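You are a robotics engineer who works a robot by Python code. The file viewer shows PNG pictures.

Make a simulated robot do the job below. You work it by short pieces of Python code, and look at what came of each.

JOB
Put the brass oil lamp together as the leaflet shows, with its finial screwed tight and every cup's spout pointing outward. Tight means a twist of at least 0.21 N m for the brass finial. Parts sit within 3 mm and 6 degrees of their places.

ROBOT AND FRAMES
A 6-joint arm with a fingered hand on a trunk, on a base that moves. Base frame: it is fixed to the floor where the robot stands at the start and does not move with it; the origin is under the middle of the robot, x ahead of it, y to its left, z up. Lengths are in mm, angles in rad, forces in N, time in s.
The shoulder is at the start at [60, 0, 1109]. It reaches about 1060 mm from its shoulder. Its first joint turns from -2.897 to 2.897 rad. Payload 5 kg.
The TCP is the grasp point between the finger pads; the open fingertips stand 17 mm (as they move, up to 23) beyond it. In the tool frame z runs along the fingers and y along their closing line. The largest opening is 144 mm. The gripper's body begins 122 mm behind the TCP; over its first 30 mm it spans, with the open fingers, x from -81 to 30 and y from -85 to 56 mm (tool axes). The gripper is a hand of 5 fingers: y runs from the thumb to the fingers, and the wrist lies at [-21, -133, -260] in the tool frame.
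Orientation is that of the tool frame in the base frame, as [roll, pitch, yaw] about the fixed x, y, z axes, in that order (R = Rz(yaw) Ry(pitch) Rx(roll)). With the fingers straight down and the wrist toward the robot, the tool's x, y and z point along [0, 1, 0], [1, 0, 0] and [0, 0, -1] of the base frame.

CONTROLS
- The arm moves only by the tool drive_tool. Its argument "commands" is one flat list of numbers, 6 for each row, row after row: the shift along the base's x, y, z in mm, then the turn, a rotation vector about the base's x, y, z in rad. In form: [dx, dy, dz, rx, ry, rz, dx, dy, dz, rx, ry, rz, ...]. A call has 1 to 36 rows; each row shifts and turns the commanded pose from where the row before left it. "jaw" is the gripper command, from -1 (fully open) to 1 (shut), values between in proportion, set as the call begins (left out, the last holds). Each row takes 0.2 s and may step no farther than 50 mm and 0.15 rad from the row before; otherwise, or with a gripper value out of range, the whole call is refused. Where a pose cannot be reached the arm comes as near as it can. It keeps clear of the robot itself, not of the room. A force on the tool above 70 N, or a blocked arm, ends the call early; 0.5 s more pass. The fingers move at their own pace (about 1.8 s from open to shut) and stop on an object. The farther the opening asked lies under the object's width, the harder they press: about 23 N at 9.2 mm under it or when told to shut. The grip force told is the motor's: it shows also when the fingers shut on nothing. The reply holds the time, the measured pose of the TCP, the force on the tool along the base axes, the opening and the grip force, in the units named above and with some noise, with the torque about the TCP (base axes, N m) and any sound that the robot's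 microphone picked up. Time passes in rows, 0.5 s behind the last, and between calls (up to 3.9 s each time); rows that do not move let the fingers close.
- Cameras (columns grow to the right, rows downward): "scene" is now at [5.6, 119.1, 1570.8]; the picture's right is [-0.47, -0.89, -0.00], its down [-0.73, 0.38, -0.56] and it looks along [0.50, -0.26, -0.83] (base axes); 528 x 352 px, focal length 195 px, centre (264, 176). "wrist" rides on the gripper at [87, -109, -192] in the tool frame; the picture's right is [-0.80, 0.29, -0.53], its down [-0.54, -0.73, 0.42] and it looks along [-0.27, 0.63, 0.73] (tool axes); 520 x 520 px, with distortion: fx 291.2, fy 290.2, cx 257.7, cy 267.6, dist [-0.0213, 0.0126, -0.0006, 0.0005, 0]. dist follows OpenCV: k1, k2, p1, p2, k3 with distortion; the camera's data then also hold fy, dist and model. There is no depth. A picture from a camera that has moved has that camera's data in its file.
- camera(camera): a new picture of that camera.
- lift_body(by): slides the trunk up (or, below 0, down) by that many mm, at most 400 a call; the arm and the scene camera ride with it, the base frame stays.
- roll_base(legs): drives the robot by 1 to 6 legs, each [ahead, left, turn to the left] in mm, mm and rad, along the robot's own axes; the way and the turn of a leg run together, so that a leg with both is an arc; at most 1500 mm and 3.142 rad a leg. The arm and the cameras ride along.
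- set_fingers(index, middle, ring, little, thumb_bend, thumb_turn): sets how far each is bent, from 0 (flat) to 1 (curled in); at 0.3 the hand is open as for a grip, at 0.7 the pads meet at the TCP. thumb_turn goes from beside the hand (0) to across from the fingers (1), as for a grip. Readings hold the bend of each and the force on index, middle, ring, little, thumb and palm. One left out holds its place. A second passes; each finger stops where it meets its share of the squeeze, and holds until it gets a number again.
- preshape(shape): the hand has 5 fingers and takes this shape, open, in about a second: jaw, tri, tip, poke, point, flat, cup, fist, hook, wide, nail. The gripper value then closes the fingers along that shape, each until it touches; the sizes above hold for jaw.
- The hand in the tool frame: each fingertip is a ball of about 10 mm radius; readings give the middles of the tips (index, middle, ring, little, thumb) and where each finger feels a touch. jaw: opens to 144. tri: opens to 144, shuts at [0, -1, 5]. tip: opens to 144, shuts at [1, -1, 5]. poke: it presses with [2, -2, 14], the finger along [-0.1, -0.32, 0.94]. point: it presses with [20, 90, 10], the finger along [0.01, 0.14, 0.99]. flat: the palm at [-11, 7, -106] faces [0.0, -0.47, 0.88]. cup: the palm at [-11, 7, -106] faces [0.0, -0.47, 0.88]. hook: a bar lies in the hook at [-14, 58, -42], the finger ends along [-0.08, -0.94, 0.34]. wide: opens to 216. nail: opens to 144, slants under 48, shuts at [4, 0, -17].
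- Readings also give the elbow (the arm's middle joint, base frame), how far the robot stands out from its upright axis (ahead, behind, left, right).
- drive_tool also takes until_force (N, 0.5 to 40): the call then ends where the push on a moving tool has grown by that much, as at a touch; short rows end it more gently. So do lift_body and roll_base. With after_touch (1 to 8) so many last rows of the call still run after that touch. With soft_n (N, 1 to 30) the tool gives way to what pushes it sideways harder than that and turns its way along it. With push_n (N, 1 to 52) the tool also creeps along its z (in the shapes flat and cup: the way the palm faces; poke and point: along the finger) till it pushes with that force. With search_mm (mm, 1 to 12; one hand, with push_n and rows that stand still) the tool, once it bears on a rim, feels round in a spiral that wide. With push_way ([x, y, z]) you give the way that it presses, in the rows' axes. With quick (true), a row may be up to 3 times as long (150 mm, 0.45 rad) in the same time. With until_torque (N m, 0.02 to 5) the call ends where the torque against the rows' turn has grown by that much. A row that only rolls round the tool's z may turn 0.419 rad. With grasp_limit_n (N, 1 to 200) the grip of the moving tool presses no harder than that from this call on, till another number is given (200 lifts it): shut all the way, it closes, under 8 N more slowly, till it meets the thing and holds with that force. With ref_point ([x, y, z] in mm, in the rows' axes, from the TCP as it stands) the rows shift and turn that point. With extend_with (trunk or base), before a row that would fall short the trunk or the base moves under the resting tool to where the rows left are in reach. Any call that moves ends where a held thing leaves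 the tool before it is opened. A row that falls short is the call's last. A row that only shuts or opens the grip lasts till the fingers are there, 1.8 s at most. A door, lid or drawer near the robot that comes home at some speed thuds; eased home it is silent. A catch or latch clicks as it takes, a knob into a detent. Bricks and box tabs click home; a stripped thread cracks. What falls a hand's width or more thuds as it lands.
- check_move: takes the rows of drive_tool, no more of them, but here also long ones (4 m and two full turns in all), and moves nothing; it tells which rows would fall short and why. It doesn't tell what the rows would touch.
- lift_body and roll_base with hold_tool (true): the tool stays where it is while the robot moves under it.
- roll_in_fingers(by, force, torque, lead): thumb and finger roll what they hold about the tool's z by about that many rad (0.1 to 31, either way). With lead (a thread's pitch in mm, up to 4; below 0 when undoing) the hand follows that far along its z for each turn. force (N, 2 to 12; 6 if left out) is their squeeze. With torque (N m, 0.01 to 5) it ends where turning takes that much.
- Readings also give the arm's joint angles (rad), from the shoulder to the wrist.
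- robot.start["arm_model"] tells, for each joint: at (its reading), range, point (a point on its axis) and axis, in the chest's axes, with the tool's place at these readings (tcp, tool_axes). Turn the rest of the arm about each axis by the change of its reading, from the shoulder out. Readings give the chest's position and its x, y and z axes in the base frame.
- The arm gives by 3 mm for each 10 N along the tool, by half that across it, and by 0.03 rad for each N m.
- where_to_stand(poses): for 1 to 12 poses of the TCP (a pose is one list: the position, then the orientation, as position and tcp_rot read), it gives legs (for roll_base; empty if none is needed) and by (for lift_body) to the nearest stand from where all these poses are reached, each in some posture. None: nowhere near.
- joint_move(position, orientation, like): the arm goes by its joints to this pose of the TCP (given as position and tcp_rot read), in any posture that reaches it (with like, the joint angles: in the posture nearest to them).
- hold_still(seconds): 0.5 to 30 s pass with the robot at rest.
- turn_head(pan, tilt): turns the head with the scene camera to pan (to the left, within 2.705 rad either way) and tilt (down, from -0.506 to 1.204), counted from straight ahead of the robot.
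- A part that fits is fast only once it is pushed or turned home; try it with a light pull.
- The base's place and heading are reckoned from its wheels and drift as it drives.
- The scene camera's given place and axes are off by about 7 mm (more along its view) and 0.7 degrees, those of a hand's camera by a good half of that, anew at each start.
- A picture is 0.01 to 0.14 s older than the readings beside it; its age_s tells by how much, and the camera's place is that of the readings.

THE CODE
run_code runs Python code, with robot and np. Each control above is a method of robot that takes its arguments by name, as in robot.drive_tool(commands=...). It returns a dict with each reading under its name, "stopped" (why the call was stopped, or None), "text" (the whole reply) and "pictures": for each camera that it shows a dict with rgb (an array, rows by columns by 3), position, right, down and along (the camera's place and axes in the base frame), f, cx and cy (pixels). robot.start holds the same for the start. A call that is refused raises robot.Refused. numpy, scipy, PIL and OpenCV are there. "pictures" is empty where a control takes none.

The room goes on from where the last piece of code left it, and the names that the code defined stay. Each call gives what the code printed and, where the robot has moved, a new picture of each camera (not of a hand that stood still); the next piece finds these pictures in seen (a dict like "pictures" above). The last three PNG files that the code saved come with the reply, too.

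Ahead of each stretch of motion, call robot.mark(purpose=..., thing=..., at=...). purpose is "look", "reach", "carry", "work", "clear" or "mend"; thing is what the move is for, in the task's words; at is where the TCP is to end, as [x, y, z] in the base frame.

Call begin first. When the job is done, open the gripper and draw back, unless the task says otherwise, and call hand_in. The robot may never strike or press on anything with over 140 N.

Request:
begin()

```text
The code runs in /workdir/runs/start0.
time_s: 0.0
position: [-96.5, -439.3, 1077.6]
tcp_rot: [-3.141, 0.002, 1.57]
wrist_force: [0.5, -0.5, 0.1]
ft_torque: [-0.02, 0.01, -0.01]
width: 143.6
grip_force: 0.1
shape: jaw
bend: [0.3, 0.3, 0.3, 0.3, 0.3, 0.97]
finger forces: [0.0, 0.0, 0.0, 0.0, 0.0, 0.0]
fingertips: [[9.1, 81.2, 4.7], [-15.8, 81.9, 5.8], [-38.8, 82.6, 0.3], [-60.7, 80.2, -26.4], [0.9, -83.7, 3.0]]
joint angles: [2.131, 0.3, 0.0, 1.6, -0.112, 1.972, -2.857]
elbow: [-17.8, -121.8, 1435.6]
trunk travel left (down, up): [-518.0, 72.0]
robot x, y, heading: [-1.8, 0.2, -0.001]
stands out: [319.0, 319.0, 319.0, 529.0]
chest position: [-0.5, -0.8, 1108.2]
chest axes: [[1.0, 0.0, 0.0011], [0.0, 1.0, 0.0009], [-0.0011, -0.0009, 1.0]]
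head pan, tilt: [-0.483, 0.972]
at 0 s; pictures: scene, wrist
```

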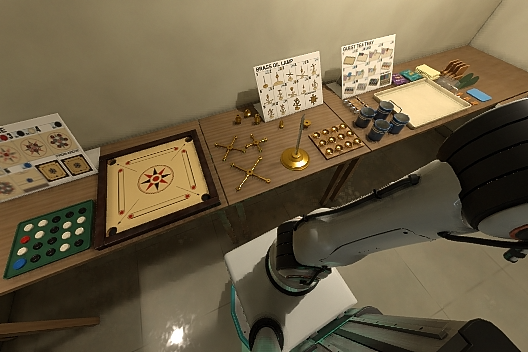

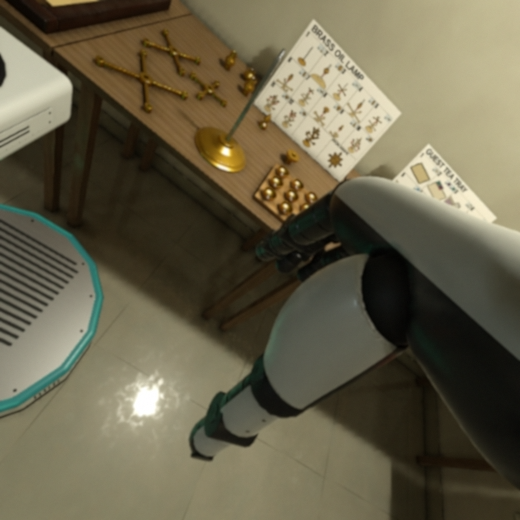

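```python
import numpy as np, cv2, json
from PIL import Image
s=robot.start
for k,v in s.items():
    if k not in('pictures','text'): print(k,v)
for k,p in s['pictures'].items():
    print(k,{a:b for a,b in p.items() if a!='rgb'})
def crop(p,x0,y0,x1,y1,sc,name):
    im=p['rgb'] if isinstance(p,dict) else p
    c=cv2.resize(np.ascontiguousarray(im[y0:y1,x0:x1]),None,fx=sc,fy=sc,interpolation=cv2.INTER_CUBIC)
    Image.fromarray(c).save(name)
crop(s['pictures']['scene'],190,30,390,210,6,'a.png')
crop(s['pictures']['wrist'],80,0,420,240,4,'b.png')
```

```text
stopped None
time_s 0.0
position [-96.5, -439.3, 1077.6]
tcp_rot [-3.141, 0.002, 1.57]
wrist_force [0.5, -0.5, 0.1]
ft_torque [-0.02, 0.01, -0.01]
width 143.6
grip_force 0.1
shape jaw
bend [0.3, 0.3, 0.3, 0.3, 0.3, 0.97]
finger forces [0.0, 0.0, 0.0, 0.0, 0.0, 0.0]
fingertips [[9.1, 81.2, 4.7], [-15.8, 81.9, 5.8], [-38.8, 82.6, 0.3], [-60.7, 80.2, -26.4], [0.9, -83.7, 3.0]]
joint angles [2.131, 0.3, 0.0, 1.6, -0.112, 1.972, -2.857]
elbow [-17.8, -121.8, 1435.6]
trunk travel left (down, up) [-518.0, 72.0]
robot x, y, heading [-1.8, 0.2, -0.001]
stands out [319.0, 319.0, 319.0, 529.0]
chest position [-0.5, -0.8, 1108.2]
chest axes [[1.0, 0.0, 0.0011], [0.0, 1.0, 0.0009], [-0.0011, -0.0009, 1.0]]
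head pan, tilt [-0.483, 0.972]
arm_model {'at': [2.13087, 0.30055, 0.0, 1.60082, -0.11118, 1.97205, -2.8571], 'range': [[-2.86234, 2.86234], [-1.46608, 2.05949], [0.0, 0.0], [0.03491, 2.56563], [-2.86234, 2.86234], [-2.86234, 2.86234], [-3.00197, 3.00197]], 'point': [[61.0, 0.8, -171.5], [61.2, 1.0, 0.2], [44.6, -25.6, 101.6], [-14.0, -119.1, 326.7], [-86.7, -235.1, 321.3], [-227.0, -458.7, 231.1], [-184.9, -458.8, 175.1]], 'axis': [[-0.0011, -0.0009, -1.0], [0.8472, -0.5313, -0.0004], [0.0, 0.0, 0.0], [0.8472, -0.5313, -0.0004], [-0.5029, -0.8016, -0.3232], [0.494, -0.8318, -0.253], [0.6008, -0.0013, -0.7994]], 'slides': [False, False, False, False, False, False, False], 'tcp': [-94.0, -437.8, -29.3], 'tool_axes': [[0.0009, 1.0, -0.001], [1.0, -0.0009, -0.0012], [-0.0012, -0.001, -1.0]]}
scene {'position': array([   5.6,  119.1, 1570.8]), 'right': array([-0.4651, -0.8852, -0.0013]), 'down': array([-0.7307,  0.3848, -0.5639]), 'along': array([ 0.4997, -0.2614, -0.8258]), 'f': 194.9, 'cx': 264.0, 'cy': 176.0, 'age_s': 0.112}
wrist {'position': array([-204.6, -351.3, 1269.1]), 'right': array([ 0.2808, -0.7971,  0.5346]), 'down': array([-0.7253, -0.541 , -0.4258]), 'along': array([ 0.6286, -0.2681, -0.7301]), 'f': 291.2, 'cx': 257.7, 'cy': 267.6, 'fy': 290.2, 'dist': array([-0.0213,  0.0126, -0.0006,  0.0005,  0.    ]), 'model': 'radial', 'age_s': 0.1}
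at 0 s; pictures: a.png, b.png
```

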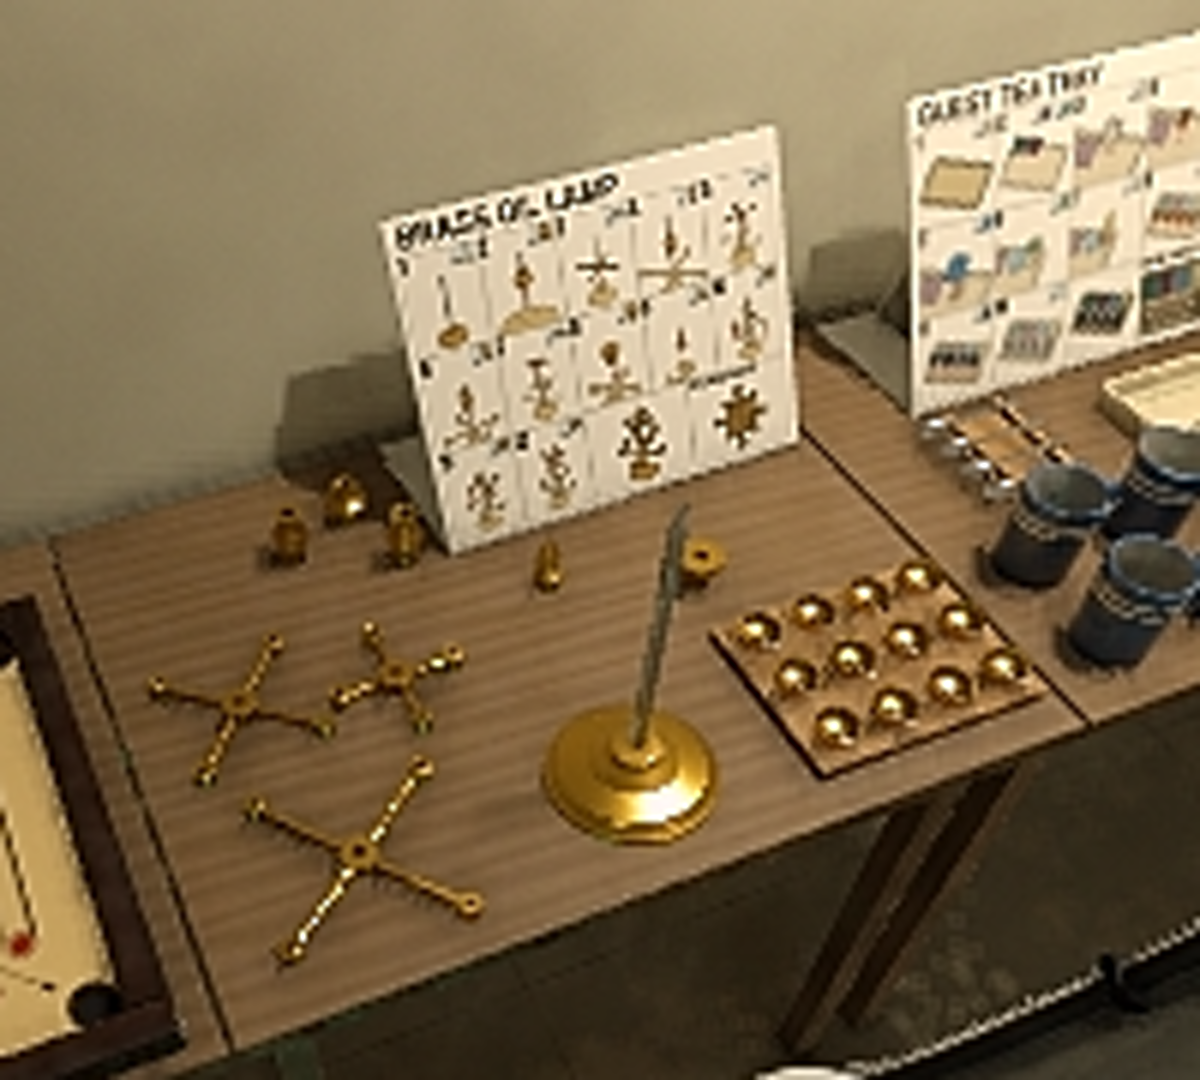

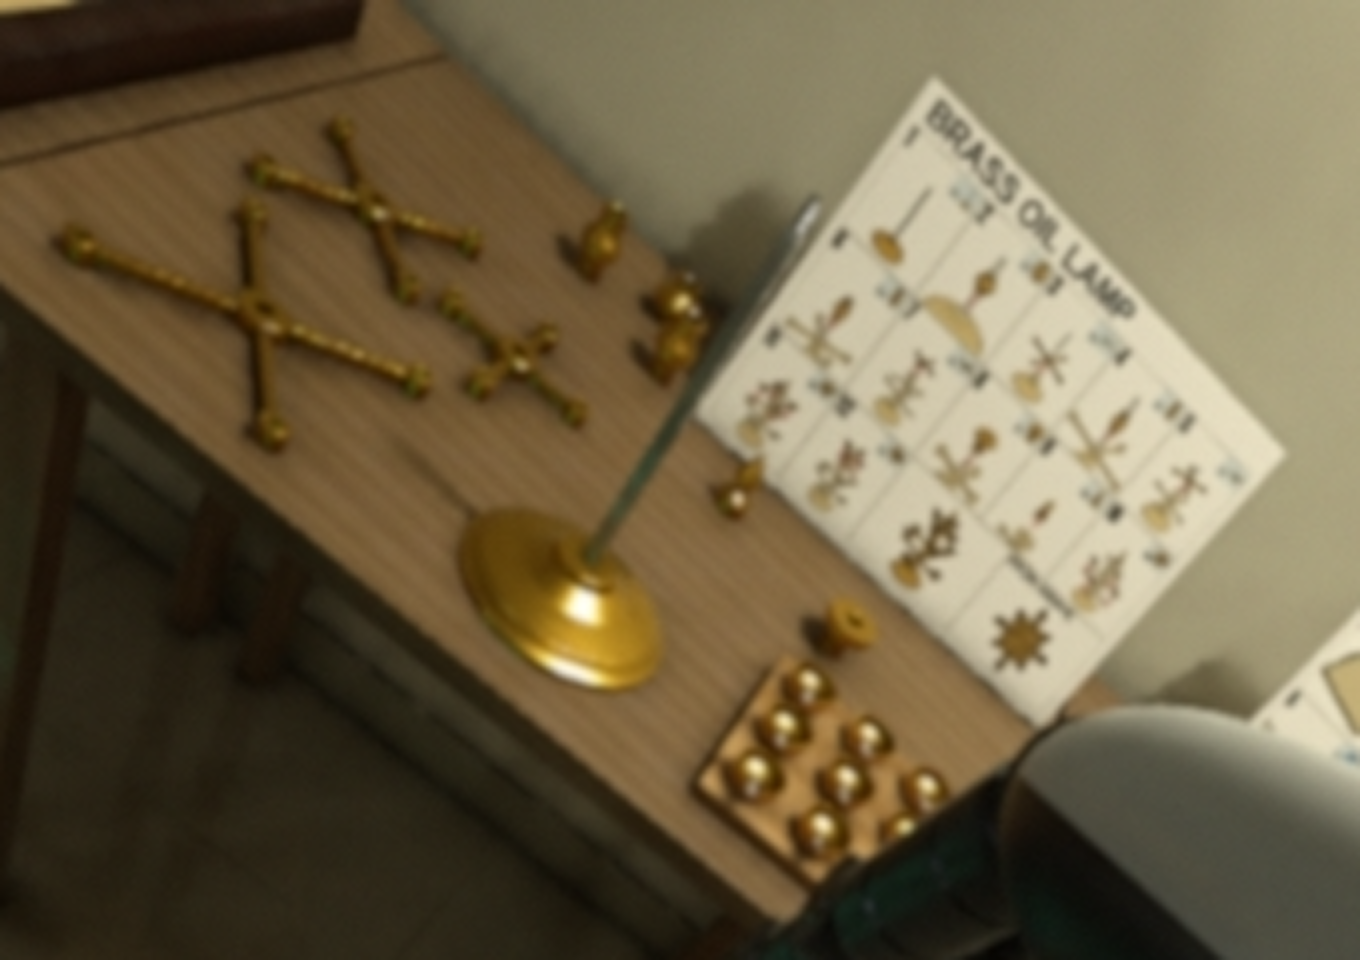

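```python
from scipy.spatial.transform import Rotation as Rot
from scipy.optimize import least_squares
np.set_printoptions(precision=3,suppress=True,linewidth=160)
def camR(p):
    R=np.array([p['right'],p['down'],p['along']],float).T
    U,_,Vt=np.linalg.svd(R); return U@Vt
def ray(p,u,v):
    # u,v continuous coords (pixel edges at integers)
    if 'dist' in p:
        K=np.array([[p['f'],0,p['cx']],[0,p['fy'],p['cy']],[0,0,1.]])
        x,y=cv2.undistortPoints(np.array([[[u,v]]],float),K,np.array(p['dist'],float))[0,0]
    else:
        x,y=(u-p['cx'])/p['f'],(v-p['cy'])/p['f']
    d=camR(p)@np.array([x,y,1.]); return np.array(p['position'],float),d/np.linalg.norm(d)
def proj(p,X):
    X=np.atleast_2d(np.array(X,float)); c=(X-np.array(p['position']))@camR(p)
    x,y=c[:,0]/c[:,2],c[:,1]/c[:,2]
    if 'dist' in p:
        k1,k2,p1,p2,k3=p['dist']; r2=x*x+y*y; g=1+k1*r2+k2*r2*r2+k3*r2**3
        x,y=x*g+2*p1*x*y+p2*(r2+2*x*x), y*g+p1*(r2+2*y*y)+2*p2*x*y
    return np.stack([x*p['f']+p['cx'],y*p.get('fy',p['f'])+p['cy']],1)
def tri(obs):
    A=np.zeros((3,3));b=np.zeros(3);rs=[ray(*o) for o in obs]
    for o,d in rs:
        M=np.eye(3)-np.outer(d,d);A+=M;b+=M@o
    X=np.linalg.solve(A,b)
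    return X,[round(float(np.linalg.norm(np.cross(X-o,d))),1) for o,d in rs]
def onz(p,u,v,z):
    o,d=ray(p,u,v); return o+d*(z-o[2])/d[2]
S0=s['pictures']['scene'];W0=s['pictures']['wrist']
pts={'rodbot':((637,740),(592,558)),'rodtop':((684,507),(815,200)),'big':((358,852),(262,315)),'mid':((237,706),(375,208)),'small':((397,678),(515,358)),
'leafTL':((380,220),(933,75)),'leafTR':((775,125),(1287,452)),'leafBR':((802,440),(1040,728)),'leafBL':((452,553),(695,412)),
'trayA':((710,632),(785,655)),'trayB':((822,775),(697,785)),'fin':((548,575),(735,500)),'cap':((702,555),(853,620)),'sp1':((289,540),(600,245)),'sp2':((345,502),(678,300)),'sp3':((403,537),(675,350)),
'bigA':((255,808),(75,243)),'bigB':((470,903),(270,430)),'bigC':((424,768),(415,380)),'bigD':((288,955),(75,243))}
for k,(a,b) in pts.items():
    print(k,*tri([(S0,190+a[0]/6,30+a[1]/6),(W0,80+b[0]/4,b[1]/4)]))
```

```text
rodbot [ 496.534 -316.39   823.717] [8.9, 8.9]
rodtop [ 496.009 -314.861 1063.853] [6.0, 6.0]
big [519.734 -69.275 796.948] [7.9, 7.9]
mid [717.238 -44.088 794.867] [6.0, 6.0]
small [ 679.548 -183.572  796.023] [7.0, 7.0]
leafTL [ 959.166 -314.516 1044.497] [7.5, 7.5]
leafTR [ 945.515 -728.474 1042.304] [8.8, 8.8]
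leafBR [ 788.321 -716.701  792.914] [12.3, 12.3]
leafBL [ 806.239 -306.27   794.2  ] [7.8, 7.8]
trayA [ 595.898 -465.773  796.426] [7.6, 7.6]
trayB [ 410.971 -451.875  793.938] [8.4, 8.4]
fin [ 733.933 -372.907  794.866] [8.1, 8.1]
cap [ 666.109 -499.475  818.195] [9.7, 9.7]
sp1 [ 878.461 -166.227  813.602] [6.0, 6.0]
sp2 [ 907.327 -239.007  810.874] [6.7, 6.7]
sp3 [ 830.834 -265.249  811.575] [7.9, 7.9]
bigA [534.601  15.29  801.729] [61.1, 61.1]
bigB [ 434.311 -125.889  795.575] [8.7, 8.7]
bigC [ 570.8   -154.823  798.514] [9.0, 9.0]
bigD [460.704  17.43  794.191] [5.9, 5.9]
at 0 s; pictures: none, as the robot has not moved
```

```python
AM=s['arm_model']
J_at=np.array(AM['at']);J_pt=np.array(AM['point']);J_ax=np.array(AM['axis']);J_rg=np.array(AM['range'])
T0=np.eye(4);T0[:3,:3]=np.array(AM['tool_axes']).T;T0[:3,3]=AM['tcp']
U,_,Vt=np.linalg.svd(T0[:3,:3]);T0[:3,:3]=U@Vt
IDX=[0,1,3,4,5,6]
def rod(a,t):
    a=a/np.linalg.norm(a);K=np.array([[0,-a[2],a[1]],[a[2],0,-a[0]],[-a[1],a[0],0]]);return np.eye(3)+np.sin(t)*K+(1-np.cos(t))*K@K
def fk(q,full=False):
    T=np.eye(4);P=[];A=[]
    for i in IDX:
        P.append(T[:3,:3]@J_pt[i]+T[:3,3]);A.append(T[:3,:3]@J_ax[i])
        R=rod(J_ax[i],q[i]-J_at[i]);M=np.eye(4);M[:3,:3]=R;M[:3,3]=J_pt[i]-R@J_pt[i];T=T@M
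    T=T@T0
    return (T,np.array(P),np.array(A)) if full else T
def ik(pos,R,q0,chest,it=60):
    q=np.array(q0,float).copy();tp=np.array(pos)-np.array(chest)
    for k in range(it):
        T,P,A=fk(q,True)
        e=np.r_[tp-T[:3,3],300*Rot.from_matrix(R@T[:3,:3].T).as_rotvec()]
        if np.linalg.norm(e)<0.05:break
        J=np.vstack([np.cross(A,T[:3,3]-P).T,300*A.T])
        dq=J.T@np.linalg.solve(J@J.T+25*np.eye(6),e)
        m=np.abs(dq).max()
        if m>0.3:dq*=0.3/m
        q[IDX]+=dq;q=np.clip(q,J_rg[:,0],J_rg[:,1])
    return q,float(np.linalg.norm(e)),float(np.linalg.svd(J)[1][-1]) if k>0 else 0
def eul(R): return Rot.from_matrix(R).as_euler('xyz')
def Rof(e): return Rot.from_euler('xyz',e).as_matrix()
Rz=lambda a:Rot.from_rotvec([0,0,a]).as_matrix()
Ry=lambda a:Rot.from_rotvec([0,a,0]).as_matrix()
Rx=lambda a:Rot.from_rotvec([a,0,0]).as_matrix()
RD=np.array([[0,1,0],[1,0,0],[0,0,-1.]]).T
D=np.radians
T,P,A=fk(J_at,True);print(T,P,A)
print('table edge',onz(S0,190+230/6,30+1050/6,785),onz(S0,190+1090/6,30+725/6,785),onz(S0,190+50/6,30+540/6,785))
print('tray',[onz(S0,190+a/6,30+b/6,795) for a,b in[(710,632),(822,775),(1045,695),(920,555)]])
print('box corner',tri([(S0,356,303),(W0,72,82)]), tri([(S0,224,255),(W0,0,25)]))
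for z in (850,900): print(onz(S0,356,303,z),onz(S0,224,255,z),onz(W0,72,82,z))
crop(S0,0,0,528,352,3,'a.png')
crop(W0,0,0,520,520,2,'b.png')
print(robot.camera(camera='scene').keys())
```

```text
[[   0.001    1.      -0.001  -94.   ]
 [   1.      -0.001   -0.001 -437.8  ]
 [  -0.001   -0.001   -1.     -29.3  ]
 [   0.       0.       0.       1.   ]] [[  61.     0.8 -171.5]
 [  61.2    1.     0.2]
 [ -14.  -119.1  326.7]
 [ -86.7 -235.1  321.3]
 [-227.  -458.7  231.1]
 [-184.9 -458.8  175.1]] [[-0.001 -0.001 -1.   ]
 [ 0.847 -0.531 -0.   ]
 [ 0.847 -0.531 -0.   ]
 [-0.503 -0.802 -0.323]
 [ 0.494 -0.832 -0.253]
 [ 0.601 -0.001 -0.799]]
table edge [416.947  82.709 785.   ] [ 357.042 -715.027  785.   ] [1031.889   31.831  785.   ]
tray [array([ 603.898, -475.537,  795.   ]), array([ 417.134, -460.351,  795.   ]), array([ 397.844, -695.194,  795.   ]), array([ 595.857, -721.127,  795.   ])]
box corner (array([ -27.467, -136.556, 1052.644]), [85.6, 85.6]) (array([257.608, 138.157, 829.378]), [53.4, 53.4])
[-112.738 -139.603  850.   ] [210.04  171.255 850.   ] [275.169 -40.037 850.   ]
[-104.529 -121.657  900.   ] [195.858 167.637 900.   ] [217.931 -77.172 900.   ]
dict_keys(['stopped', 'text', 'taken', 'pictures'])
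at 0 s; pictures: a.png, b.png
```

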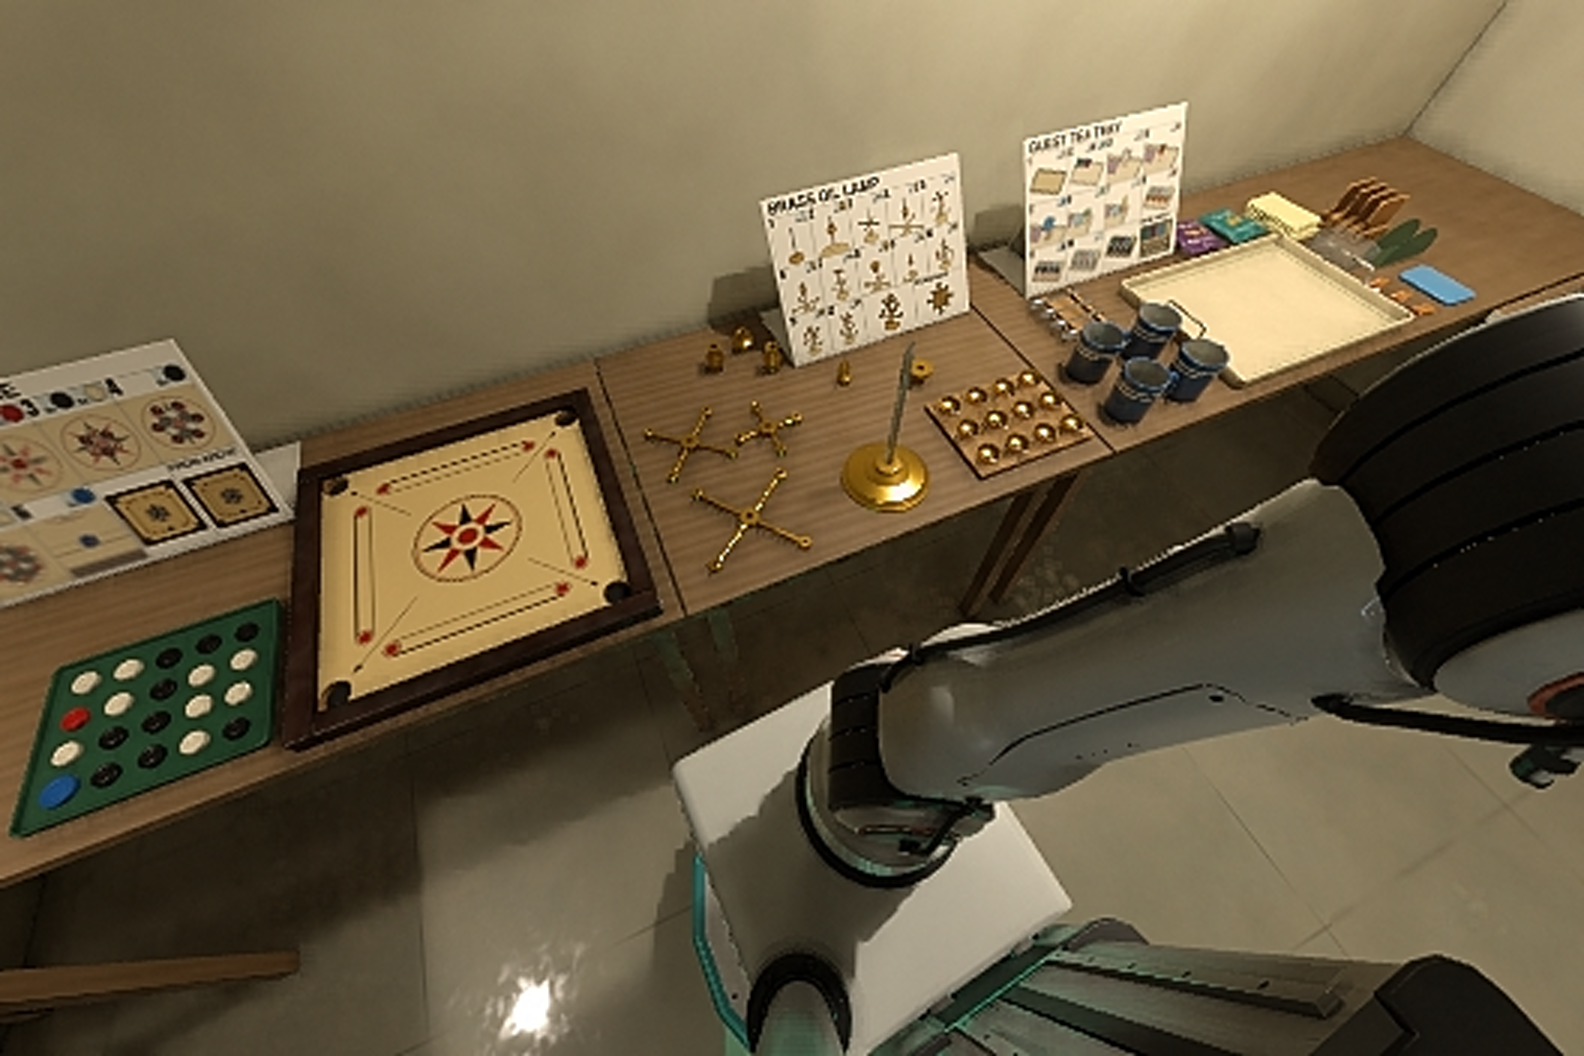

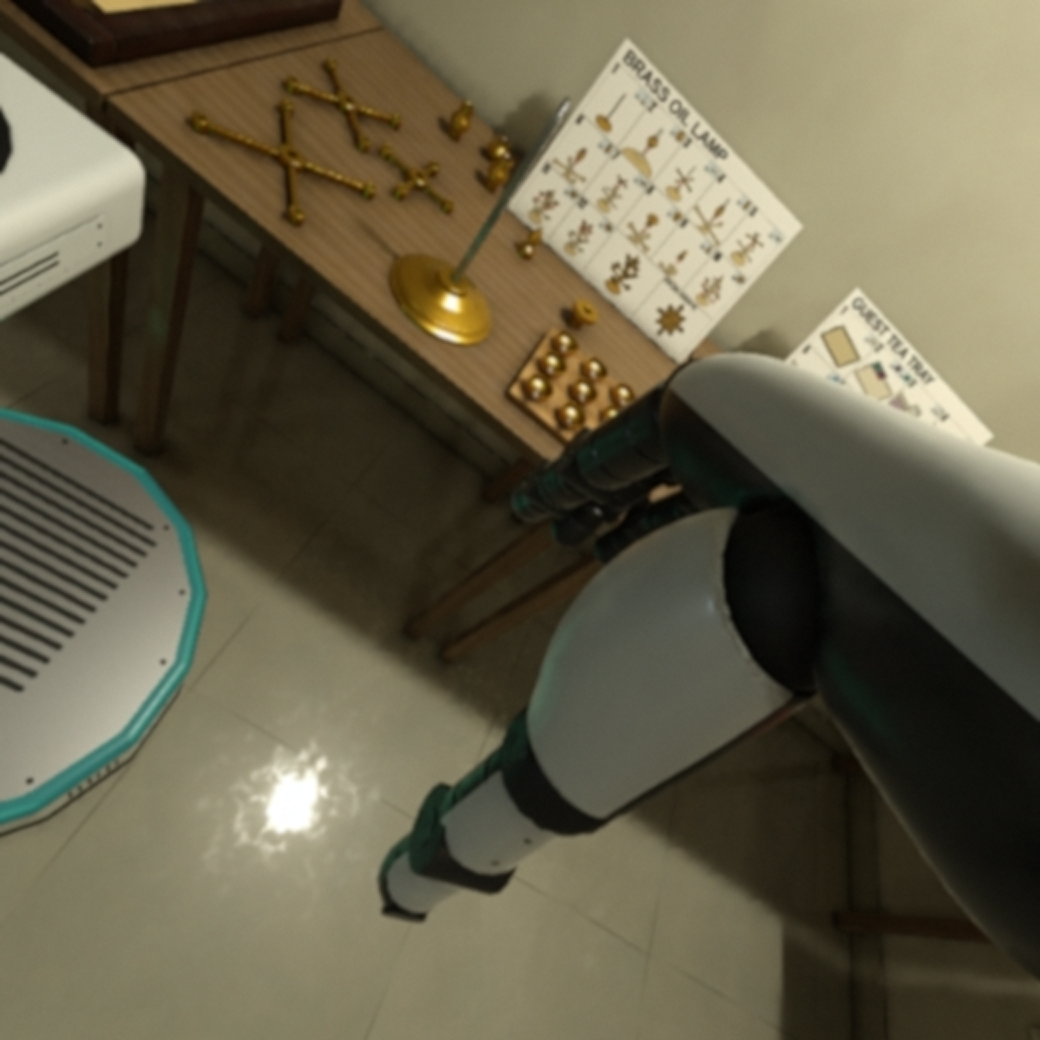

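```python
def Rt(psi,th):
    # psi: heading of tool +x (index side), th: tilt of the fingers toward that heading
    c,s_=np.cos(th),np.sin(th)
    R=np.array([[c,0,s_],[0,-1,0],[s_,0,-c]]).T
    return Rz(psi)@R
print(np.round(Rt(D(90),0)-RD,3))
def track(q,poses,chest):
    out=[]
    for p,R in poses:
        q,e,sv=ik(p,R,q,chest);out.append((q,e,sv))
    return out
def interp(p0,R0,p1,R1,n):
    rv=Rot.from_matrix(R1@R0.T).as_rotvec()
    return [(np.array(p0)+(np.array(p1)-np.array(p0))*t,Rot.from_rotvec(rv*t).as_matrix()@R0) for t in np.linspace(0,1,n+1)[1:]]
lamp=np.array([496,-316,0.])
for base in [(0,-330),(-50,-380)]:
  ch=np.array([base[0],base[1],1108.])
  p0=ch+T0[:3,3]
  q=track(J_at,interp(p0,RD,lamp+[0,0,1000],RD,30),ch)[-1][0]
  print('base',base,q)
  for th in (0,25):
    for sg in (1,-1):
      qq=q.copy();o=[]
      for a in np.arange(90,90+sg*300,sg*7.5):
        ps=D(a);p=lamp+[-110*np.cos(ps),-110*np.sin(ps),900]
        qq,e,sv=ik(p,Rt(ps,D(th)),qq,ch)
        if a%45==0:o.append((int(a),np.round(qq[IDX],1).tolist(),round(e),round(sv)))
        if e>5: o.append(('fail',a));break
      print(th,sg);[print('   ',x) for x in o]
```

```text
[[ 0.  0.  0.]
 [ 0. -0.  0.]
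 [ 0.  0.  0.]]
base (0, -330) [ 0.028 -0.279  0.     2.447 -0.041  0.378 -0.169]
0 1
    (90, [0.4, 0.0, 2.5, 1.3, 0.3, -1.7], 0, 27)
    (135, [0.4, 0.3, 2.0, 0.7, 0.9, -2.1], 0, 96)
    (180, [0.2, 0.6, 1.6, 0.3, 1.4, -2.5], 0, 112)
    (225, [-0.0, 0.7, 1.5, -0.1, 1.8, -3.0], 14, 100)
    ('fail', np.float64(225.0))
0 -1
    (90, [0.4, 0.0, 2.5, 1.3, 0.3, -1.7], 0, 27)
    ('fail', np.float64(75.0))
25 1
    (90, [0.6, 0.2, 2.3, 1.1, 0.8, -1.8], 0, 88)
    (135, [0.5, 0.6, 1.7, 0.4, 1.4, -2.0], 0, 118)
    (180, [0.2, 0.9, 1.1, -0.1, 2.0, -2.4], 0, 84)
    (225, [-0.1, 1.0, 1.0, -0.6, 2.3, -3.0], 0, 63)
    ('fail', np.float64(232.5))
25 -1
    (90, [0.6, 0.2, 2.3, 1.1, 0.8, -1.8], 0, 88)
    ('fail', np.float64(67.5))
base (-50, -380) [-0.118 -0.123  0.     2.305 -0.317  0.374  0.212]
0 1
    (90, [0.2, 0.1, 2.4, 1.2, 0.1, -1.5], 0, 14)
    (135, [0.3, 0.4, 1.9, 0.8, 0.8, -2.0], 0, 87)
    (180, [0.1, 0.7, 1.5, 0.3, 1.4, -2.4], 0, 103)
    (225, [-0.1, 0.8, 1.2, -0.1, 1.9, -3.0], 0, 84)
    ('fail', np.float64(232.5))
0 -1
    (90, [0.2, 0.1, 2.4, 1.2, 0.1, -1.5], 0, 14)
    (45, [-0.2, -0.0, 2.5, 2.2, -0.7, -1.0], 0, 72)
    (0, [-0.5, 0.2, 2.2, 2.9, -1.3, -0.3], 16, 131)
    ('fail', np.float64(0.0))
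25 1
    (90, [0.5, 0.3, 2.3, 1.2, 0.7, -1.7], 0, 75)
    (135, [0.3, 0.7, 1.6, 0.5, 1.3, -1.8], 0, 111)
    (180, [0.1, 1.1, 0.9, -0.1, 2.1, -2.3], 0, 62)
    ('fail', np.float64(217.5))
25 -1
    (90, [0.5, 0.3, 2.3, 1.2, 0.7, -1.7], 0, 75)
    ('fail', np.float64(67.5))
at 0 s; pictures: none, as the robot has not moved
```

```python
def circle(ch,th,center,rad,z,q0):
    res={}
    q,e,sv=ik(center+[0,-rad,z],Rt(D(90),D(th)),q0,ch,200)
    for sg in (1,-1):
      qq=q.copy();last=90;mn=999;m6=9
      for a in np.arange(90,90+sg*300,sg*7.5):
        ps=D(a);p=center+[-rad*np.cos(ps),-rad*np.sin(ps),z]
        qq,e,sv=ik(p,Rt(ps,D(th)),qq,ch)
        if e>2: break
        last=a;m6=min(m6,abs(qq[5]))
      res[sg]=(float(last),round(float(m6),2))
    return res
qn=np.array([0,0.2,0,1.9,0,1.0,0])
for hz in (1108,1008,930):
  for base in [(0,-330),(-60,-330),(0,-150),(0,0)]:
    ch=np.array([base[0],base[1],hz])
    print(hz,base,[ (th,circle(ch,th,lamp,110,900,qn)) for th in(0,20)], 'tray',circle(ch,10,np.array([500,-590,0.]),0,815,qn))
```

```text
1108 (0, -330) [(0, {1: (217.5, 0.26), -1: (82.5, 0.14)}), (20, {1: (225.0, 0.73), -1: (75.0, 0.54)})] tray {1: (187.5, 0.68), -1: (52.5, 0.3)}
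1108 (-60, -330) [(0, {1: (217.5, 0.23), -1: (0.0, 0.03)}), (20, {1: (210.0, 0.69), -1: (67.5, 0.37)})] tray {1: (187.5, 0.65), -1: (52.5, 0.21)}
1108 (0, -150) [(0, {1: (195.0, 0.57), -1: (45.0, 0.0)}), (20, {1: (195.0, 1.0), -1: (52.5, 0.51)})] tray {1: (165.0, 0.94), -1: (37.5, 0.16)}
1108 (0, 0) [(0, {1: (180.0, 0.79), -1: (-157.5, 0.06)}), (20, {1: (142.5, 1.24), -1: (22.5, 0.23)})] tray {1: (105.0, 1.28), -1: (-82.5, 0.13)}
1008 (0, -330) [(0, {1: (217.5, 0.48), -1: (60.0, 0.39)}), (20, {1: (217.5, 0.87), -1: (67.5, 0.54)})] tray {1: (180.0, 0.78), -1: (-150.0, 0.06)}
1008 (-60, -330) [(0, {1: (210.0, 0.45), -1: (-120.0, 0.36)}), (20, {1: (202.5, 0.81), -1: (52.5, 0.24)})] tray {1: (180.0, 0.75), -1: (-157.5, 0.08)}
1008 (0, -150) [(0, {1: (195.0, 0.74), -1: (-142.5, 0.37)}), (20, {1: (187.5, 1.15), -1: (45.0, 0.49)})] tray {1: (157.5, 1.06), -1: (-127.5, 0.15)}
1008 (0, 0) [(0, {1: (172.5, 0.96), -1: (-165.0, 0.37)}), (20, {1: (135.0, 1.4), -1: (-127.5, 0.21)})] tray {1: (105.0, 1.42), -1: (-82.5, 0.33)}
930 (0, -330) [(0, {1: (210.0, 0.71), -1: (-127.5, 0.66)}), (20, {1: (202.5, 1.02), -1: (60.0, 0.66)})] tray {1: (180.0, 0.91), -1: (-157.5, 0.3)}
930 (-60, -330) [(0, {1: (210.0, 0.67), -1: (-127.5, 0.61)}), (20, {1: (180.0, 0.96), -1: (-82.5, 0.52)})] tray {1: (180.0, 0.87), -1: (-157.5, 0.31)}
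930 (0, -150) [(0, {1: (187.5, 0.92), -1: (-150.0, 0.63)}), (20, {1: (172.5, 1.3), -1: (22.5, 0.56)})] tray {1: (157.5, 1.19), -1: (-112.5, 0.36)}
930 (0, 0) [(0, {1: (165.0, 1.12), -1: (-112.5, 0.6)}), (20, {1: (127.5, 1.55), -1: (-105.0, 0.47)})] tray {1: (97.5, 1.56), -1: (-82.5, 0.5)}
at 0 s; pictures: none, as the robot has not moved
```

```python
CP=np.array([87,-109,-192.]);CR=np.array([[-0.80,0.29,-0.53],[-0.54,-0.73,0.42],[-0.27,0.63,0.73]]).T
Rs=Rof(s['tcp_rot']);CR=Rs.T@camR(W0);CP=Rs.T@(W0['position']-np.array(s['position']));print(CP,CR)
def wcam(p,R):
    C=R@CR;return dict(position=np.array(p)+R@CP,right=C[:,0],down=C[:,1],along=C[:,2],f=291.2,fy=290.2,cx=257.7,cy=267.6,dist=W0['dist'])
mask=np.zeros((520,520),np.uint8)
cv2.fillPoly(mask,[np.array([(255,250),(290,220),(330,195),(345,180),(375,176),(440,203),(520,232),(520,490),(440,420),(408,350),(300,415),(255,445),(210,460),(190,455),(195,425),(215,395),(262,357),(275,305),(300,282),(275,270)])],1)
LTL,LTR,LBR,LBL=[np.array(x,float) for x in([959,-314,1044],[930,-724,1044],[777,-716,790],[806,-306,790])]
def leafpt(a,b): return (LTL*(1-a)+LTR*a)*(1-b)+(LBL*(1-a)+LBR*a)*b
G=np.array([leafpt(a,b) for a in np.linspace(0.02,.98,7) for b in np.linspace(0.1,0.98,5)])
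Ln=np.cross(LTR-LTL,LBL-LTL);Ln/=np.linalg.norm(Ln);Ln*=-np.sign(Ln[0])
HB=np.array([[x,y,z] for x in(-82,34) for y in(-94,103) for z in(-184,16)],float)
ch=np.array([-20,-330,928.])
def score(p,R):
    c=wcam(p,R)
    if (((G-c['position'])@c['along'])<30).any():return None
    u=proj(c,G);ok=(u>4).all(1)&(u<515).all(1)
    ui=np.clip(u,0,519).astype(int);ok&=mask[ui[:,1],ui[:,0]]==0
    a=proj(c,G+(LTR-LTL)/410)-u;b=proj(c,G+(LBL-LTL)/296)-u
    sc=np.array([np.linalg.svd(np.array([a[i],b[i]]))[1][-1] for i in range(len(G))])
    H=p+HB@R.T
    if ((H-LTL)@Ln).min()<35 or H[:,2].min()<865 or H[:,1].max()>-370 and H[:,0].min()<540:return None
    return ok.mean(),sc[ok].min() if ok.any() else 0,sc[ok].mean() if ok.any() else 0
rng=np.random.default_rng(0);best=[]
for i in range(30000):
    ps=D(rng.uniform(20,120));th=D(rng.uniform(-10,40));ph=D(rng.uniform(-30,30))
    R=Rt(ps,th)@Rx(ph);p=np.array([rng.uniform(560,800),rng.uniform(-750,-400),rng.uniform(880,1050)])
    r=score(p,R)
    if r and r[0]>0.99:best.append((r[1],r[2],p,np.degrees([ps,th,ph])))
best.sort(key=lambda x:-x[0])
for b in best[:15]:
    print(np.round(b[:2],2),b[2].round(),b[3].round(),ik(b[2],Rt(D(b[3][0]),D(b[3][1]))@Rx(D(b[3][2])),qn,ch,200))
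print(onz(W0,450,460,0),onz(W0,420,380,0))
```

```text
[  87.531 -108.284 -191.611] [[-0.798 -0.541 -0.266]
 [ 0.281 -0.725  0.629]
 [-0.533  0.427  0.73 ]]
[0.59 0.62] [ 644. -705.  983.] [ 87.  35. -22.] (array([ 0.918,  0.532,  0.   ,  1.34 ,  0.857,  1.307, -1.388]), 0.0057018873943125575, 98.17607702180814)
[0.56 0.59] [ 599. -723. 1037.] [ 98.  -0. -14.] (array([ 0.871,  0.366,  0.   ,  1.269,  0.468,  1.29 , -1.608]), 0.00013238842460223715, 91.67805137414825)
[0.54 0.61] [ 567. -694.  994.] [ 88.   7. -12.] (array([ 0.875,  0.233,  0.   ,  1.546,  0.541,  1.126, -1.452]), 0.0004116959226539128, 102.76505625074718)
[0.54 0.57] [ 571. -692. 1002.] [ 85.  21. -13.] (array([ 0.93 ,  0.309,  0.   ,  1.478,  0.603,  1.277, -1.382]), 0.0006097369248729022, 104.35234627242245)
[0.54 0.61] [ 583. -663.  997.] [ 75.  25. -11.] (array([ 0.869,  0.22 ,  0.   ,  1.613,  0.655,  1.093, -1.153]), 0.0006635415486234925, 103.54158810061307)
[0.53 0.56] [ 598. -675. 1041.] [ 74.  37. -15.] (array([ 0.925,  0.289,  0.   ,  1.509,  0.761,  1.235, -1.119]), 0.0034357407667517325, 104.86361531731161)
[0.52 0.62] [ 581. -647.  998.] [ 75.  20. -10.] (array([ 0.821,  0.161,  0.   ,  1.655,  0.593,  1.026, -1.095]), 0.0004093432005617234, 101.4777030653594)
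[0.52 0.57] [ 608. -717. 1024.] [ 83.  26. -12.] (array([ 0.921,  0.478,  0.   ,  1.204,  0.539,  1.398, -1.238]), 0.0006841260919844584, 89.95195959127305)
[0.52 0.61] [ 682. -731.  960.] [ 93.  35. -20.] (array([ 0.898,  0.822,  0.   ,  0.914,  0.696,  1.504, -1.348]), 0.009557404501499901, 71.094653565357)
[0.51 0.55] [ 562. -684. 1038.] [ 92.   7. -14.] (array([ 0.893,  0.213,  0.   ,  1.481,  0.518,  1.257, -1.496]), 0.0012596354327447875, 103.93235219913524)
[0.51 0.63] [ 655. -746.  946.] [98. 18. -8.] (array([ 0.858,  0.868,  0.   ,  0.698,  0.314,  1.644, -1.445]), 0.0009130386355673075, 50.160608593891624)
[0.51 0.62] [ 631. -738.  942.] [93. 24. -9.] (array([ 0.901,  0.733,  0.   ,  0.971,  0.448,  1.532, -1.419]), 0.0009248978463663467, 73.73196677216815)
[0.49 0.54] [ 611. -746. 1039.] [ 94.  19. -14.] (array([ 0.936,  0.625,  0.   ,  0.925,  0.433,  1.595, -1.416]), 0.00180738696675657, 70.61321675924145)
[0.49 0.52] [ 575. -724. 1047.] [ 93.  26. -26.] (array([ 1.024,  0.416,  0.   ,  1.344,  0.753,  1.477, -1.563]), 0.0005208650917758772, 101.89776561091207)
[0.49 0.53] [ 595. -732. 1001.] [ 89.  38. -22.] (array([ 1.017,  0.553,  0.   ,  1.282,  0.773,  1.5  , -1.431]), 8.874406135438906e-05, 98.57272841617535)
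[  430.653 -2587.172     0.   ] [  865.935 -2323.284     0.   ]
at 0 s; pictures: none, as the robot has not moved
```

```python
def search(a0,a1,b0=0.1,b1=0.98):
    global G
    G=np.array([leafpt(a,b) for a in np.linspace(a0,a1,5) for b in np.linspace(b0,b1,5)])
    def ev(x):
        R=Rt(x[3],x[4])@Rx(x[5]);r=score2(x[:3],R)
        return -9 if r is None else (r[0]-1)*5+0.5*(r[1]+r[2])
    lo=np.array([560,-750,880,D(-20),D(-10),D(-35)]);hi=np.array([850,-330,1100,D(120),D(40),D(35)])
    X=rng.uniform(lo,hi,(3000,6));f=np.array([ev(x) for x in X])
    for it in range(14):
        o=np.argsort(-f)[:40];X=X[o];f=f[o]
        N=np.clip(X[rng.integers(0,40,400)]+rng.normal(size=(400,6))*(hi-lo)*0.08*0.85**it,lo,hi)
        X=np.vstack([X,N]);f=np.r_[f,[ev(x) for x in N]]
    x=X[np.argmax(f)];R=Rt(x[3],x[4])@Rx(x[5])
    print(x[:3].round(),np.degrees(x[3:]).round(),score2(x[:3],R),ik(x[:3],R,qn,ch,200),wcam(x[:3],R)['position'])
def score2(p,R):
    c=wcam(p,R)
    if (((G-c['position'])@c['along'])<30).any():return None
    u=proj(c,G);ok=(u>8).all(1)&(u<511).all(1)
    ui=np.clip(u,0,519).astype(int);ok&=mask[ui[:,1],ui[:,0]]==0
    a=proj(c,G+(LTR-LTL)/410)-u;b=proj(c,G+(LBL-LTL)/296)-u
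    sc=np.linalg.svd(np.stack([a,b],1))[1][:,-1]
    H=p+HB@R.T
    if ((H-LTL)@Ln).min()<35 or H[:,2].min()<865 or H[:,1].max()>-370 and H[:,0].min()<540:return None
    return ok.mean(),sc[ok].min() if ok.any() else 0,sc[ok].mean() if ok.any() else 0
search(0.45,0.99);search(0.01,0.6);search(0.01,0.99)
```

```text
[ 732. -700.  937.] [ 80.  16. -21.] (np.float64(1.0), np.float64(0.7893691912451484), np.float64(0.892097335988677)) (array([ 0.719,  0.536,  0.   ,  1.36 ,  0.916,  0.782, -1.301]), 0.00011725896088099677, 72.82471133991281) [ 573.538 -625.032 1095.405]
[ 728. -593.  943.] [100.  -8. -15.] (np.float64(1.0), np.float64(0.7990101150521444), np.float64(0.8556221891425024)) (array([ 0.532,  0.381,  0.   ,  1.481,  0.645,  0.75 , -1.49 ]), 0.00015552272727811006, 75.98875631349492) [ 557.927 -513.285 1087.641]
[ 607. -715.  928.] [ 95.  12. -17.] (np.float64(1.0), np.float64(0.6427590531779708), np.float64(0.6576961280570834)) (array([ 0.903,  0.466,  0.   ,  1.439,  0.713,  1.211, -1.702]), 0.0005489574351610043, 99.72357494296135) [ 442.927 -673.76  1094.055]
at 0 s; pictures: none, as the robot has not moved
```

```python
import time
ST={'r':s}
LOG=[]
def upd(r):
    if 'position' in r: ST['r']=r
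    return r
def cur():
    r=ST['r'];return np.array(r['position'],float),Rof(r['tcp_rot'])
def chest(): return np.array(ST['r']['chest position'],float)
def qcur(): return np.array(ST['r']['joint angles'],float)
def decomp(R):
    # psi, th, ph with R=Rt(psi,th)@Rx(ph)
    x=R[:,0];ps=np.arctan2(x[1],x[0]);th=np.arcsin(x[2]);M=Rt(ps,th).T@R
    return np.degrees([ps,th,np.arctan2(M[2,1],M[1,1])])
def show(r=None,more=()):
    r=r or ST['r']
    print('t',r['time_s'],'pos',r['position'],'ang',decomp(Rof(r['tcp_rot'])).round(1),'F',r['wrist_force'],'T',r['ft_torque'],'w',r['width'],'g',r['grip_force'],'ff',r.get('finger forces'),'stop',r['stopped'])
    for k in r:
        if k not in s and k not in('taken',): print('  ',k,r[k])
    for k in more: print('  ',k,r.get(k))
def dense(p0,R0,wps,blend=40.):
    # wps: list of (p,R[,blend]); returns dense poses with rounded corners
    K=[(np.array(p0,float),R0,0)]+[(np.array(w[0],float),w[1],w[2] if len(w)>2 else blend) for w in wps]
    def mix(a,b,t):
        rv=Rot.from_matrix(b[1]@a[1].T).as_rotvec();return (a[0]+(b[0]-a[0])*t,Rot.from_rotvec(rv*t).as_matrix()@a[1])
    def ln(a,b): return max(np.linalg.norm(b[0]-a[0]),200*Rot.from_matrix(b[1]@a[1].T).magnitude(),1e-6)
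    out=[K[0][:2]];start=K[0][:2]
    for i in range(1,len(K)):
        if i<len(K)-1 and K[i][2]>0:
            la,lb=ln(K[i-1],K[i]),ln(K[i],K[i+1])
            a=mix(K[i],K[i-1],min(0.5 if i>1 else 0.8,K[i][2]/la));b=mix(K[i],K[i+1],min(0.5 if i<len(K)-2 else 0.8,K[i][2]/lb))
            out+=[mix(start,a,t) for t in np.linspace(0,1,25)[1:]]
            out+=[mix(mix(a,K[i],t),mix(K[i],b,t),t) for t in np.linspace(0,1,16)[1:]];start=b
        else:
            out+=[mix(start,K[i],t) for t in np.linspace(0,1,25)[1:]];start=K[i][:2]
    return out
def sample(P,v=40.,w=0.12,acc=0.25,dec=0.2):
    d=[0]
    for a,b in zip(P[:-1],P[1:]):
        d.append(d[-1]+max(np.linalg.norm(b[0]-a[0])/v,Rot.from_matrix(b[1]@a[1].T).magnitude()/w,1e-9))
    d=np.array(d);L=d[-1];n=max(1,int(np.ceil(L)))
    while True:
        i=np.arange(1,n+1);sp=np.minimum(1,np.minimum(i*acc,(n+1-i)*dec))
        if sp.sum()>=L:break
        n+=1
    ss=np.cumsum(sp)/sp.sum()*L;out=[]
    for x in ss:
        j=min(max(np.searchsorted(d,x),1),len(d)-1);t=(x-d[j-1])/(d[j]-d[j-1]);a,b=P[j-1],P[j]
        out.append((a[0]+(b[0]-a[0])*t,Rot.from_rotvec(Rot.from_matrix(b[1]@a[1].T).as_rotvec()*t).as_matrix()@a[1]))
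    return out
def torows(p0,R0,S):
    rows=[];p,R=p0,R0
    for a,B in S:
        rows.append(np.r_[a-p,Rot.from_matrix(B@R.T).as_rotvec()]);p,R=a,B
    return np.array(rows)
def plan(wps,v=40.,w=0.12,blend=40.,frm=None,**k):
    p0,R0=frm or cur();S=sample(dense(p0,R0,wps,blend),v,w,**k);return torows(p0,R0,S),S
def simq(S,q=None,ch=None):
    q=qcur() if q is None else q;ch=chest() if ch is None else ch;Q=[];E=[]
    for p,R in S:
        q,e,_=ik(p,R,q,ch);Q.append(q);E.append(e)
    return np.array(Q),np.array(E)
def drive(rows,**k):
    r=upd(robot.drive_tool(commands=[float(x) for x in np.array(rows).ravel()],**k));LOG.append(r['text']);return r
def mark(purpose,thing,at): robot.mark(purpose=purpose,thing=thing,at=[float(round(x,1)) for x in at])
PIC={}
def snap(name,cam='wrist',n=6):
    ps=[robot.camera(camera=cam)['pictures'][cam] for i in range(n)]
    p=dict(ps[-1]);p['f32']=np.mean([x['rgb'].astype(np.float32) for x in ps],0);p['rgb']=np.clip(p['f32']+.5,0,255).astype(np.uint8)
    for k in('position','right','down','along'):p[k]=np.mean([x[k] for x in ps],0)
    p['tcp']=cur();p['reading']={k:v for k,v in ST['r'].items() if k not in('pictures','text')};PIC[name]=p;return p
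mark('look','leaflet',[-116,-769,1078])
r=upd(robot.roll_base(legs=[[-15,-330,0]]));print(r['text'])
```

```text
time_s: 2.2
position: [-112.7, -759.5, 1078.1]
tcp_rot: [-3.141, 0.0, 1.568]
wrist_force: [0.3, -0.5, 1.1]
ft_torque: [0.01, 0.01, -0.03]
width: 143.6
grip_force: 0.1
shape: jaw
bend: [0.3, 0.3, 0.3, 0.3, 0.3, 0.97]
finger forces: [0.0, 0.1, 0.0, 0.1, 0.0, 0.1]
fingertips: [[9.1, 81.2, 4.7], [-15.8, 81.9, 5.8], [-38.8, 82.6, 0.3], [-60.7, 80.2, -26.4], [0.9, -83.7, 3.0]]
joint angles: [2.131, 0.298, 0.0, 1.602, -0.112, 1.974, -2.859]
elbow: [-31.9, -440.6, 1434.9]
trunk travel left (down, up): [-518.0, 72.0]
robot x, y, heading: [-15.3, -315.4, -0.001]
stands out: [319.0, 319.0, 319.0, 527.0]
chest position: [-17.5, -322.7, 1108.7]
chest axes: [[1.0, -0.0019, 0.0011], [0.0019, 1.0, 0.0004], [-0.0011, -0.0004, 1.0]]
head pan, tilt: [-0.483, 0.972]
at 2 s; pictures: scene, wrist
```

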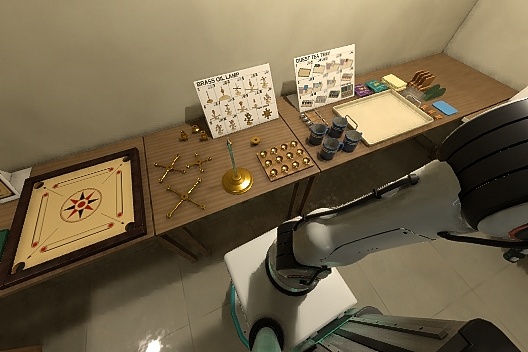

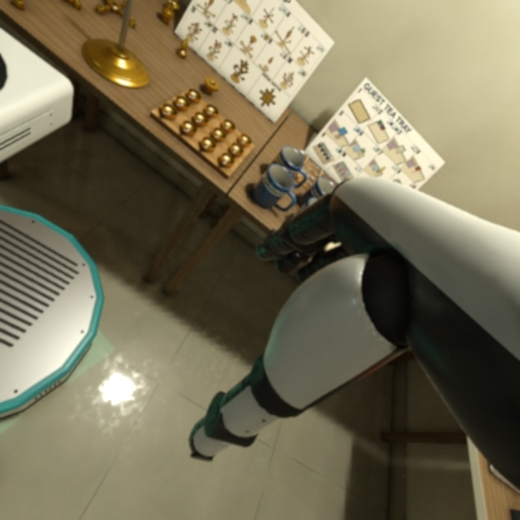

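```python
snap('S1','scene');snap('W1')
mark('look','leaflet',[725,-680,1130])
r=upd(robot.preshape(shape='tip'));show(r,['fingertips','bend'])
Rl=Rt(D(82),D(14))@Rx(D(-20))
rows,S=plan([([725,-680,1130],Rl)],v=46)
Q,E=simq(S);print(len(rows),E.max(),Q[-1],np.abs(Q[:,5]).min())
print(robot.check_move(commands=rows.ravel().tolist())['text'])
r=drive(rows,jaw=0.2);show(r,['fingertips','bend','joint angles'])
snap('W2');snap('S2','scene')
```

```text
t 3.1 pos [-113.2, -761.1, 1078.1] ang [89.8 -0.1  0. ] F [-0.4, 0.1, 0.4] T [-0.01, 0.0, -0.07] w 140.1 g 0.1 ff [0.0, 0.1, 0.0, 0.0, 0.0, 0.0] stop None
   fingertips [[0.3, 75.5, 4.8], [-13.6, -4.6, -60.7], [-35.7, -9.8, -71.8], [-52.6, -11.6, -82.3], [0.9, -83.7, 3.0]]
   bend [0.32, 0.9, 0.92, 0.93, 0.31, 0.97]
22 0.010169962096233094 [ 0.714  0.495  0.     1.373  0.843  0.824 -1.299] 0.8241456813060025
every row is in reach
fingertips at the last pose, as now bent (base frame): [[798.0, -694.0, 1151.0], [698.0, -701.0, 1181.0], [686.0, -724.0, 1184.0], [678.0, -741.0, 1188.0], [651.0, -660.0, 1100.0]]
t 8.8 pos [726.2, -680.7, 1129.7] ang [ 82.1  14.2 -19.9] F [-0.5, 0.1, 0.3] T [-0.01, -0.04, 0.04] w 58.1 g 0.1 ff [0.1, 0.0, 0.0, 0.0, 0.1, 0.1] stop None
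   joints allow a turn about the tool's z of [0.349, -1.047]
   fingertips [[-0.2, 39.3, 5.5], [-13.2, -5.2, -66.9], [-35.0, -9.1, -78.4], [-52.1, -11.9, -86.7], [0.0, -41.0, 4.0]]
   bend [0.53, 0.93, 0.95, 0.96, 0.54, 1.0]
   joint angles [0.71, 0.497, 0.0, 1.368, 0.84, 0.827, -1.297]
at 9 s; pictures: scene, wrist
```

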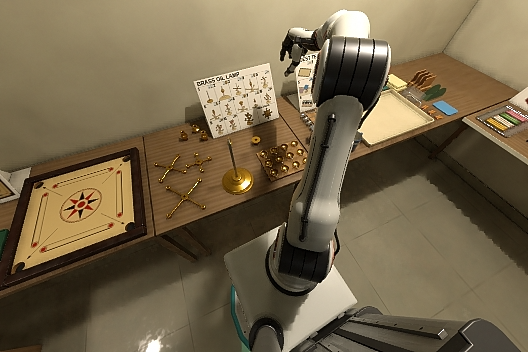

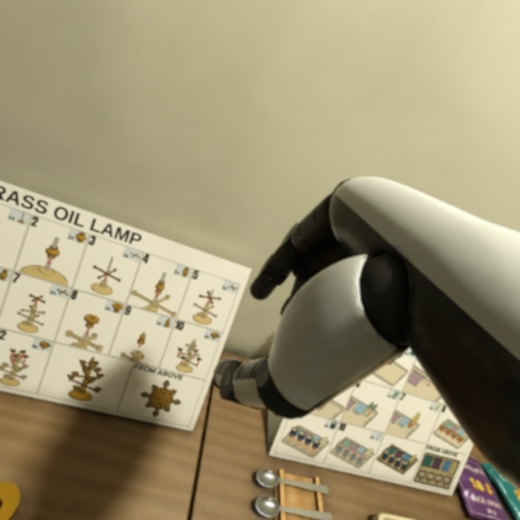

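```python
W1,W2=PIC['W1'],PIC['W2']
a,e=tri([(W1,334,42),(W2,253,268),(W0,80+1287/4,452/4)]);print(a,e)
b,e=tri([(W1,274,122),(W2,193,431),(W0,80+1040/4,728/4)]);print(b,e)
p,R=cur();tips=np.array(ST['r']['fingertips']);print(p+tips@R.T-[0,0,180])
kn=p+R@np.array([10,70,-70])-[0,0,180];print('knuckle',kn,(kn-b)@Ln,((p+tips@R.T-[0,0,180])-b)@Ln)
if (kn-b)@Ln>40:
    mark('look','leaflet',p-[0,0,180])
    r=upd(robot.lift_body(by=-180));show(r,['chest position'])
    snap('W3',n=16);snap('S3','scene')
    crop(PIC['W3'],0,0,330,330,4,'a.png')
```

```text
[ 961.817 -726.908 1031.109] [1.4, 1.6, 2.2]
[ 812.683 -716.949  770.624] [0.9, 1.6, 2.5]
[[ 764.361 -688.214  957.578]
 [ 695.026 -704.451 1005.744]
 [ 684.3   -726.651 1009.594]
 [ 676.391 -743.988 1012.042]
 [ 689.946 -671.289  932.552]]
knuckle [ 766.17  -698.664 1039.029] 179.44996961023335 [139.562 222.682 232.491 239.464 191.225]
t 11.6 pos [727.4, -680.1, 951.4] ang [ 82.1  14.2 -19.9] F [0.1, 0.4, 0.0] T [0.02, -0.03, 0.04] w 58.1 g 0.0 ff [0.1, 0.0, 0.0, 0.0, 0.0, 0.0] stop None
   chest position [-14.0, -323.3, 929.4]
at 12 s; pictures: scene, wrist, a.png
```

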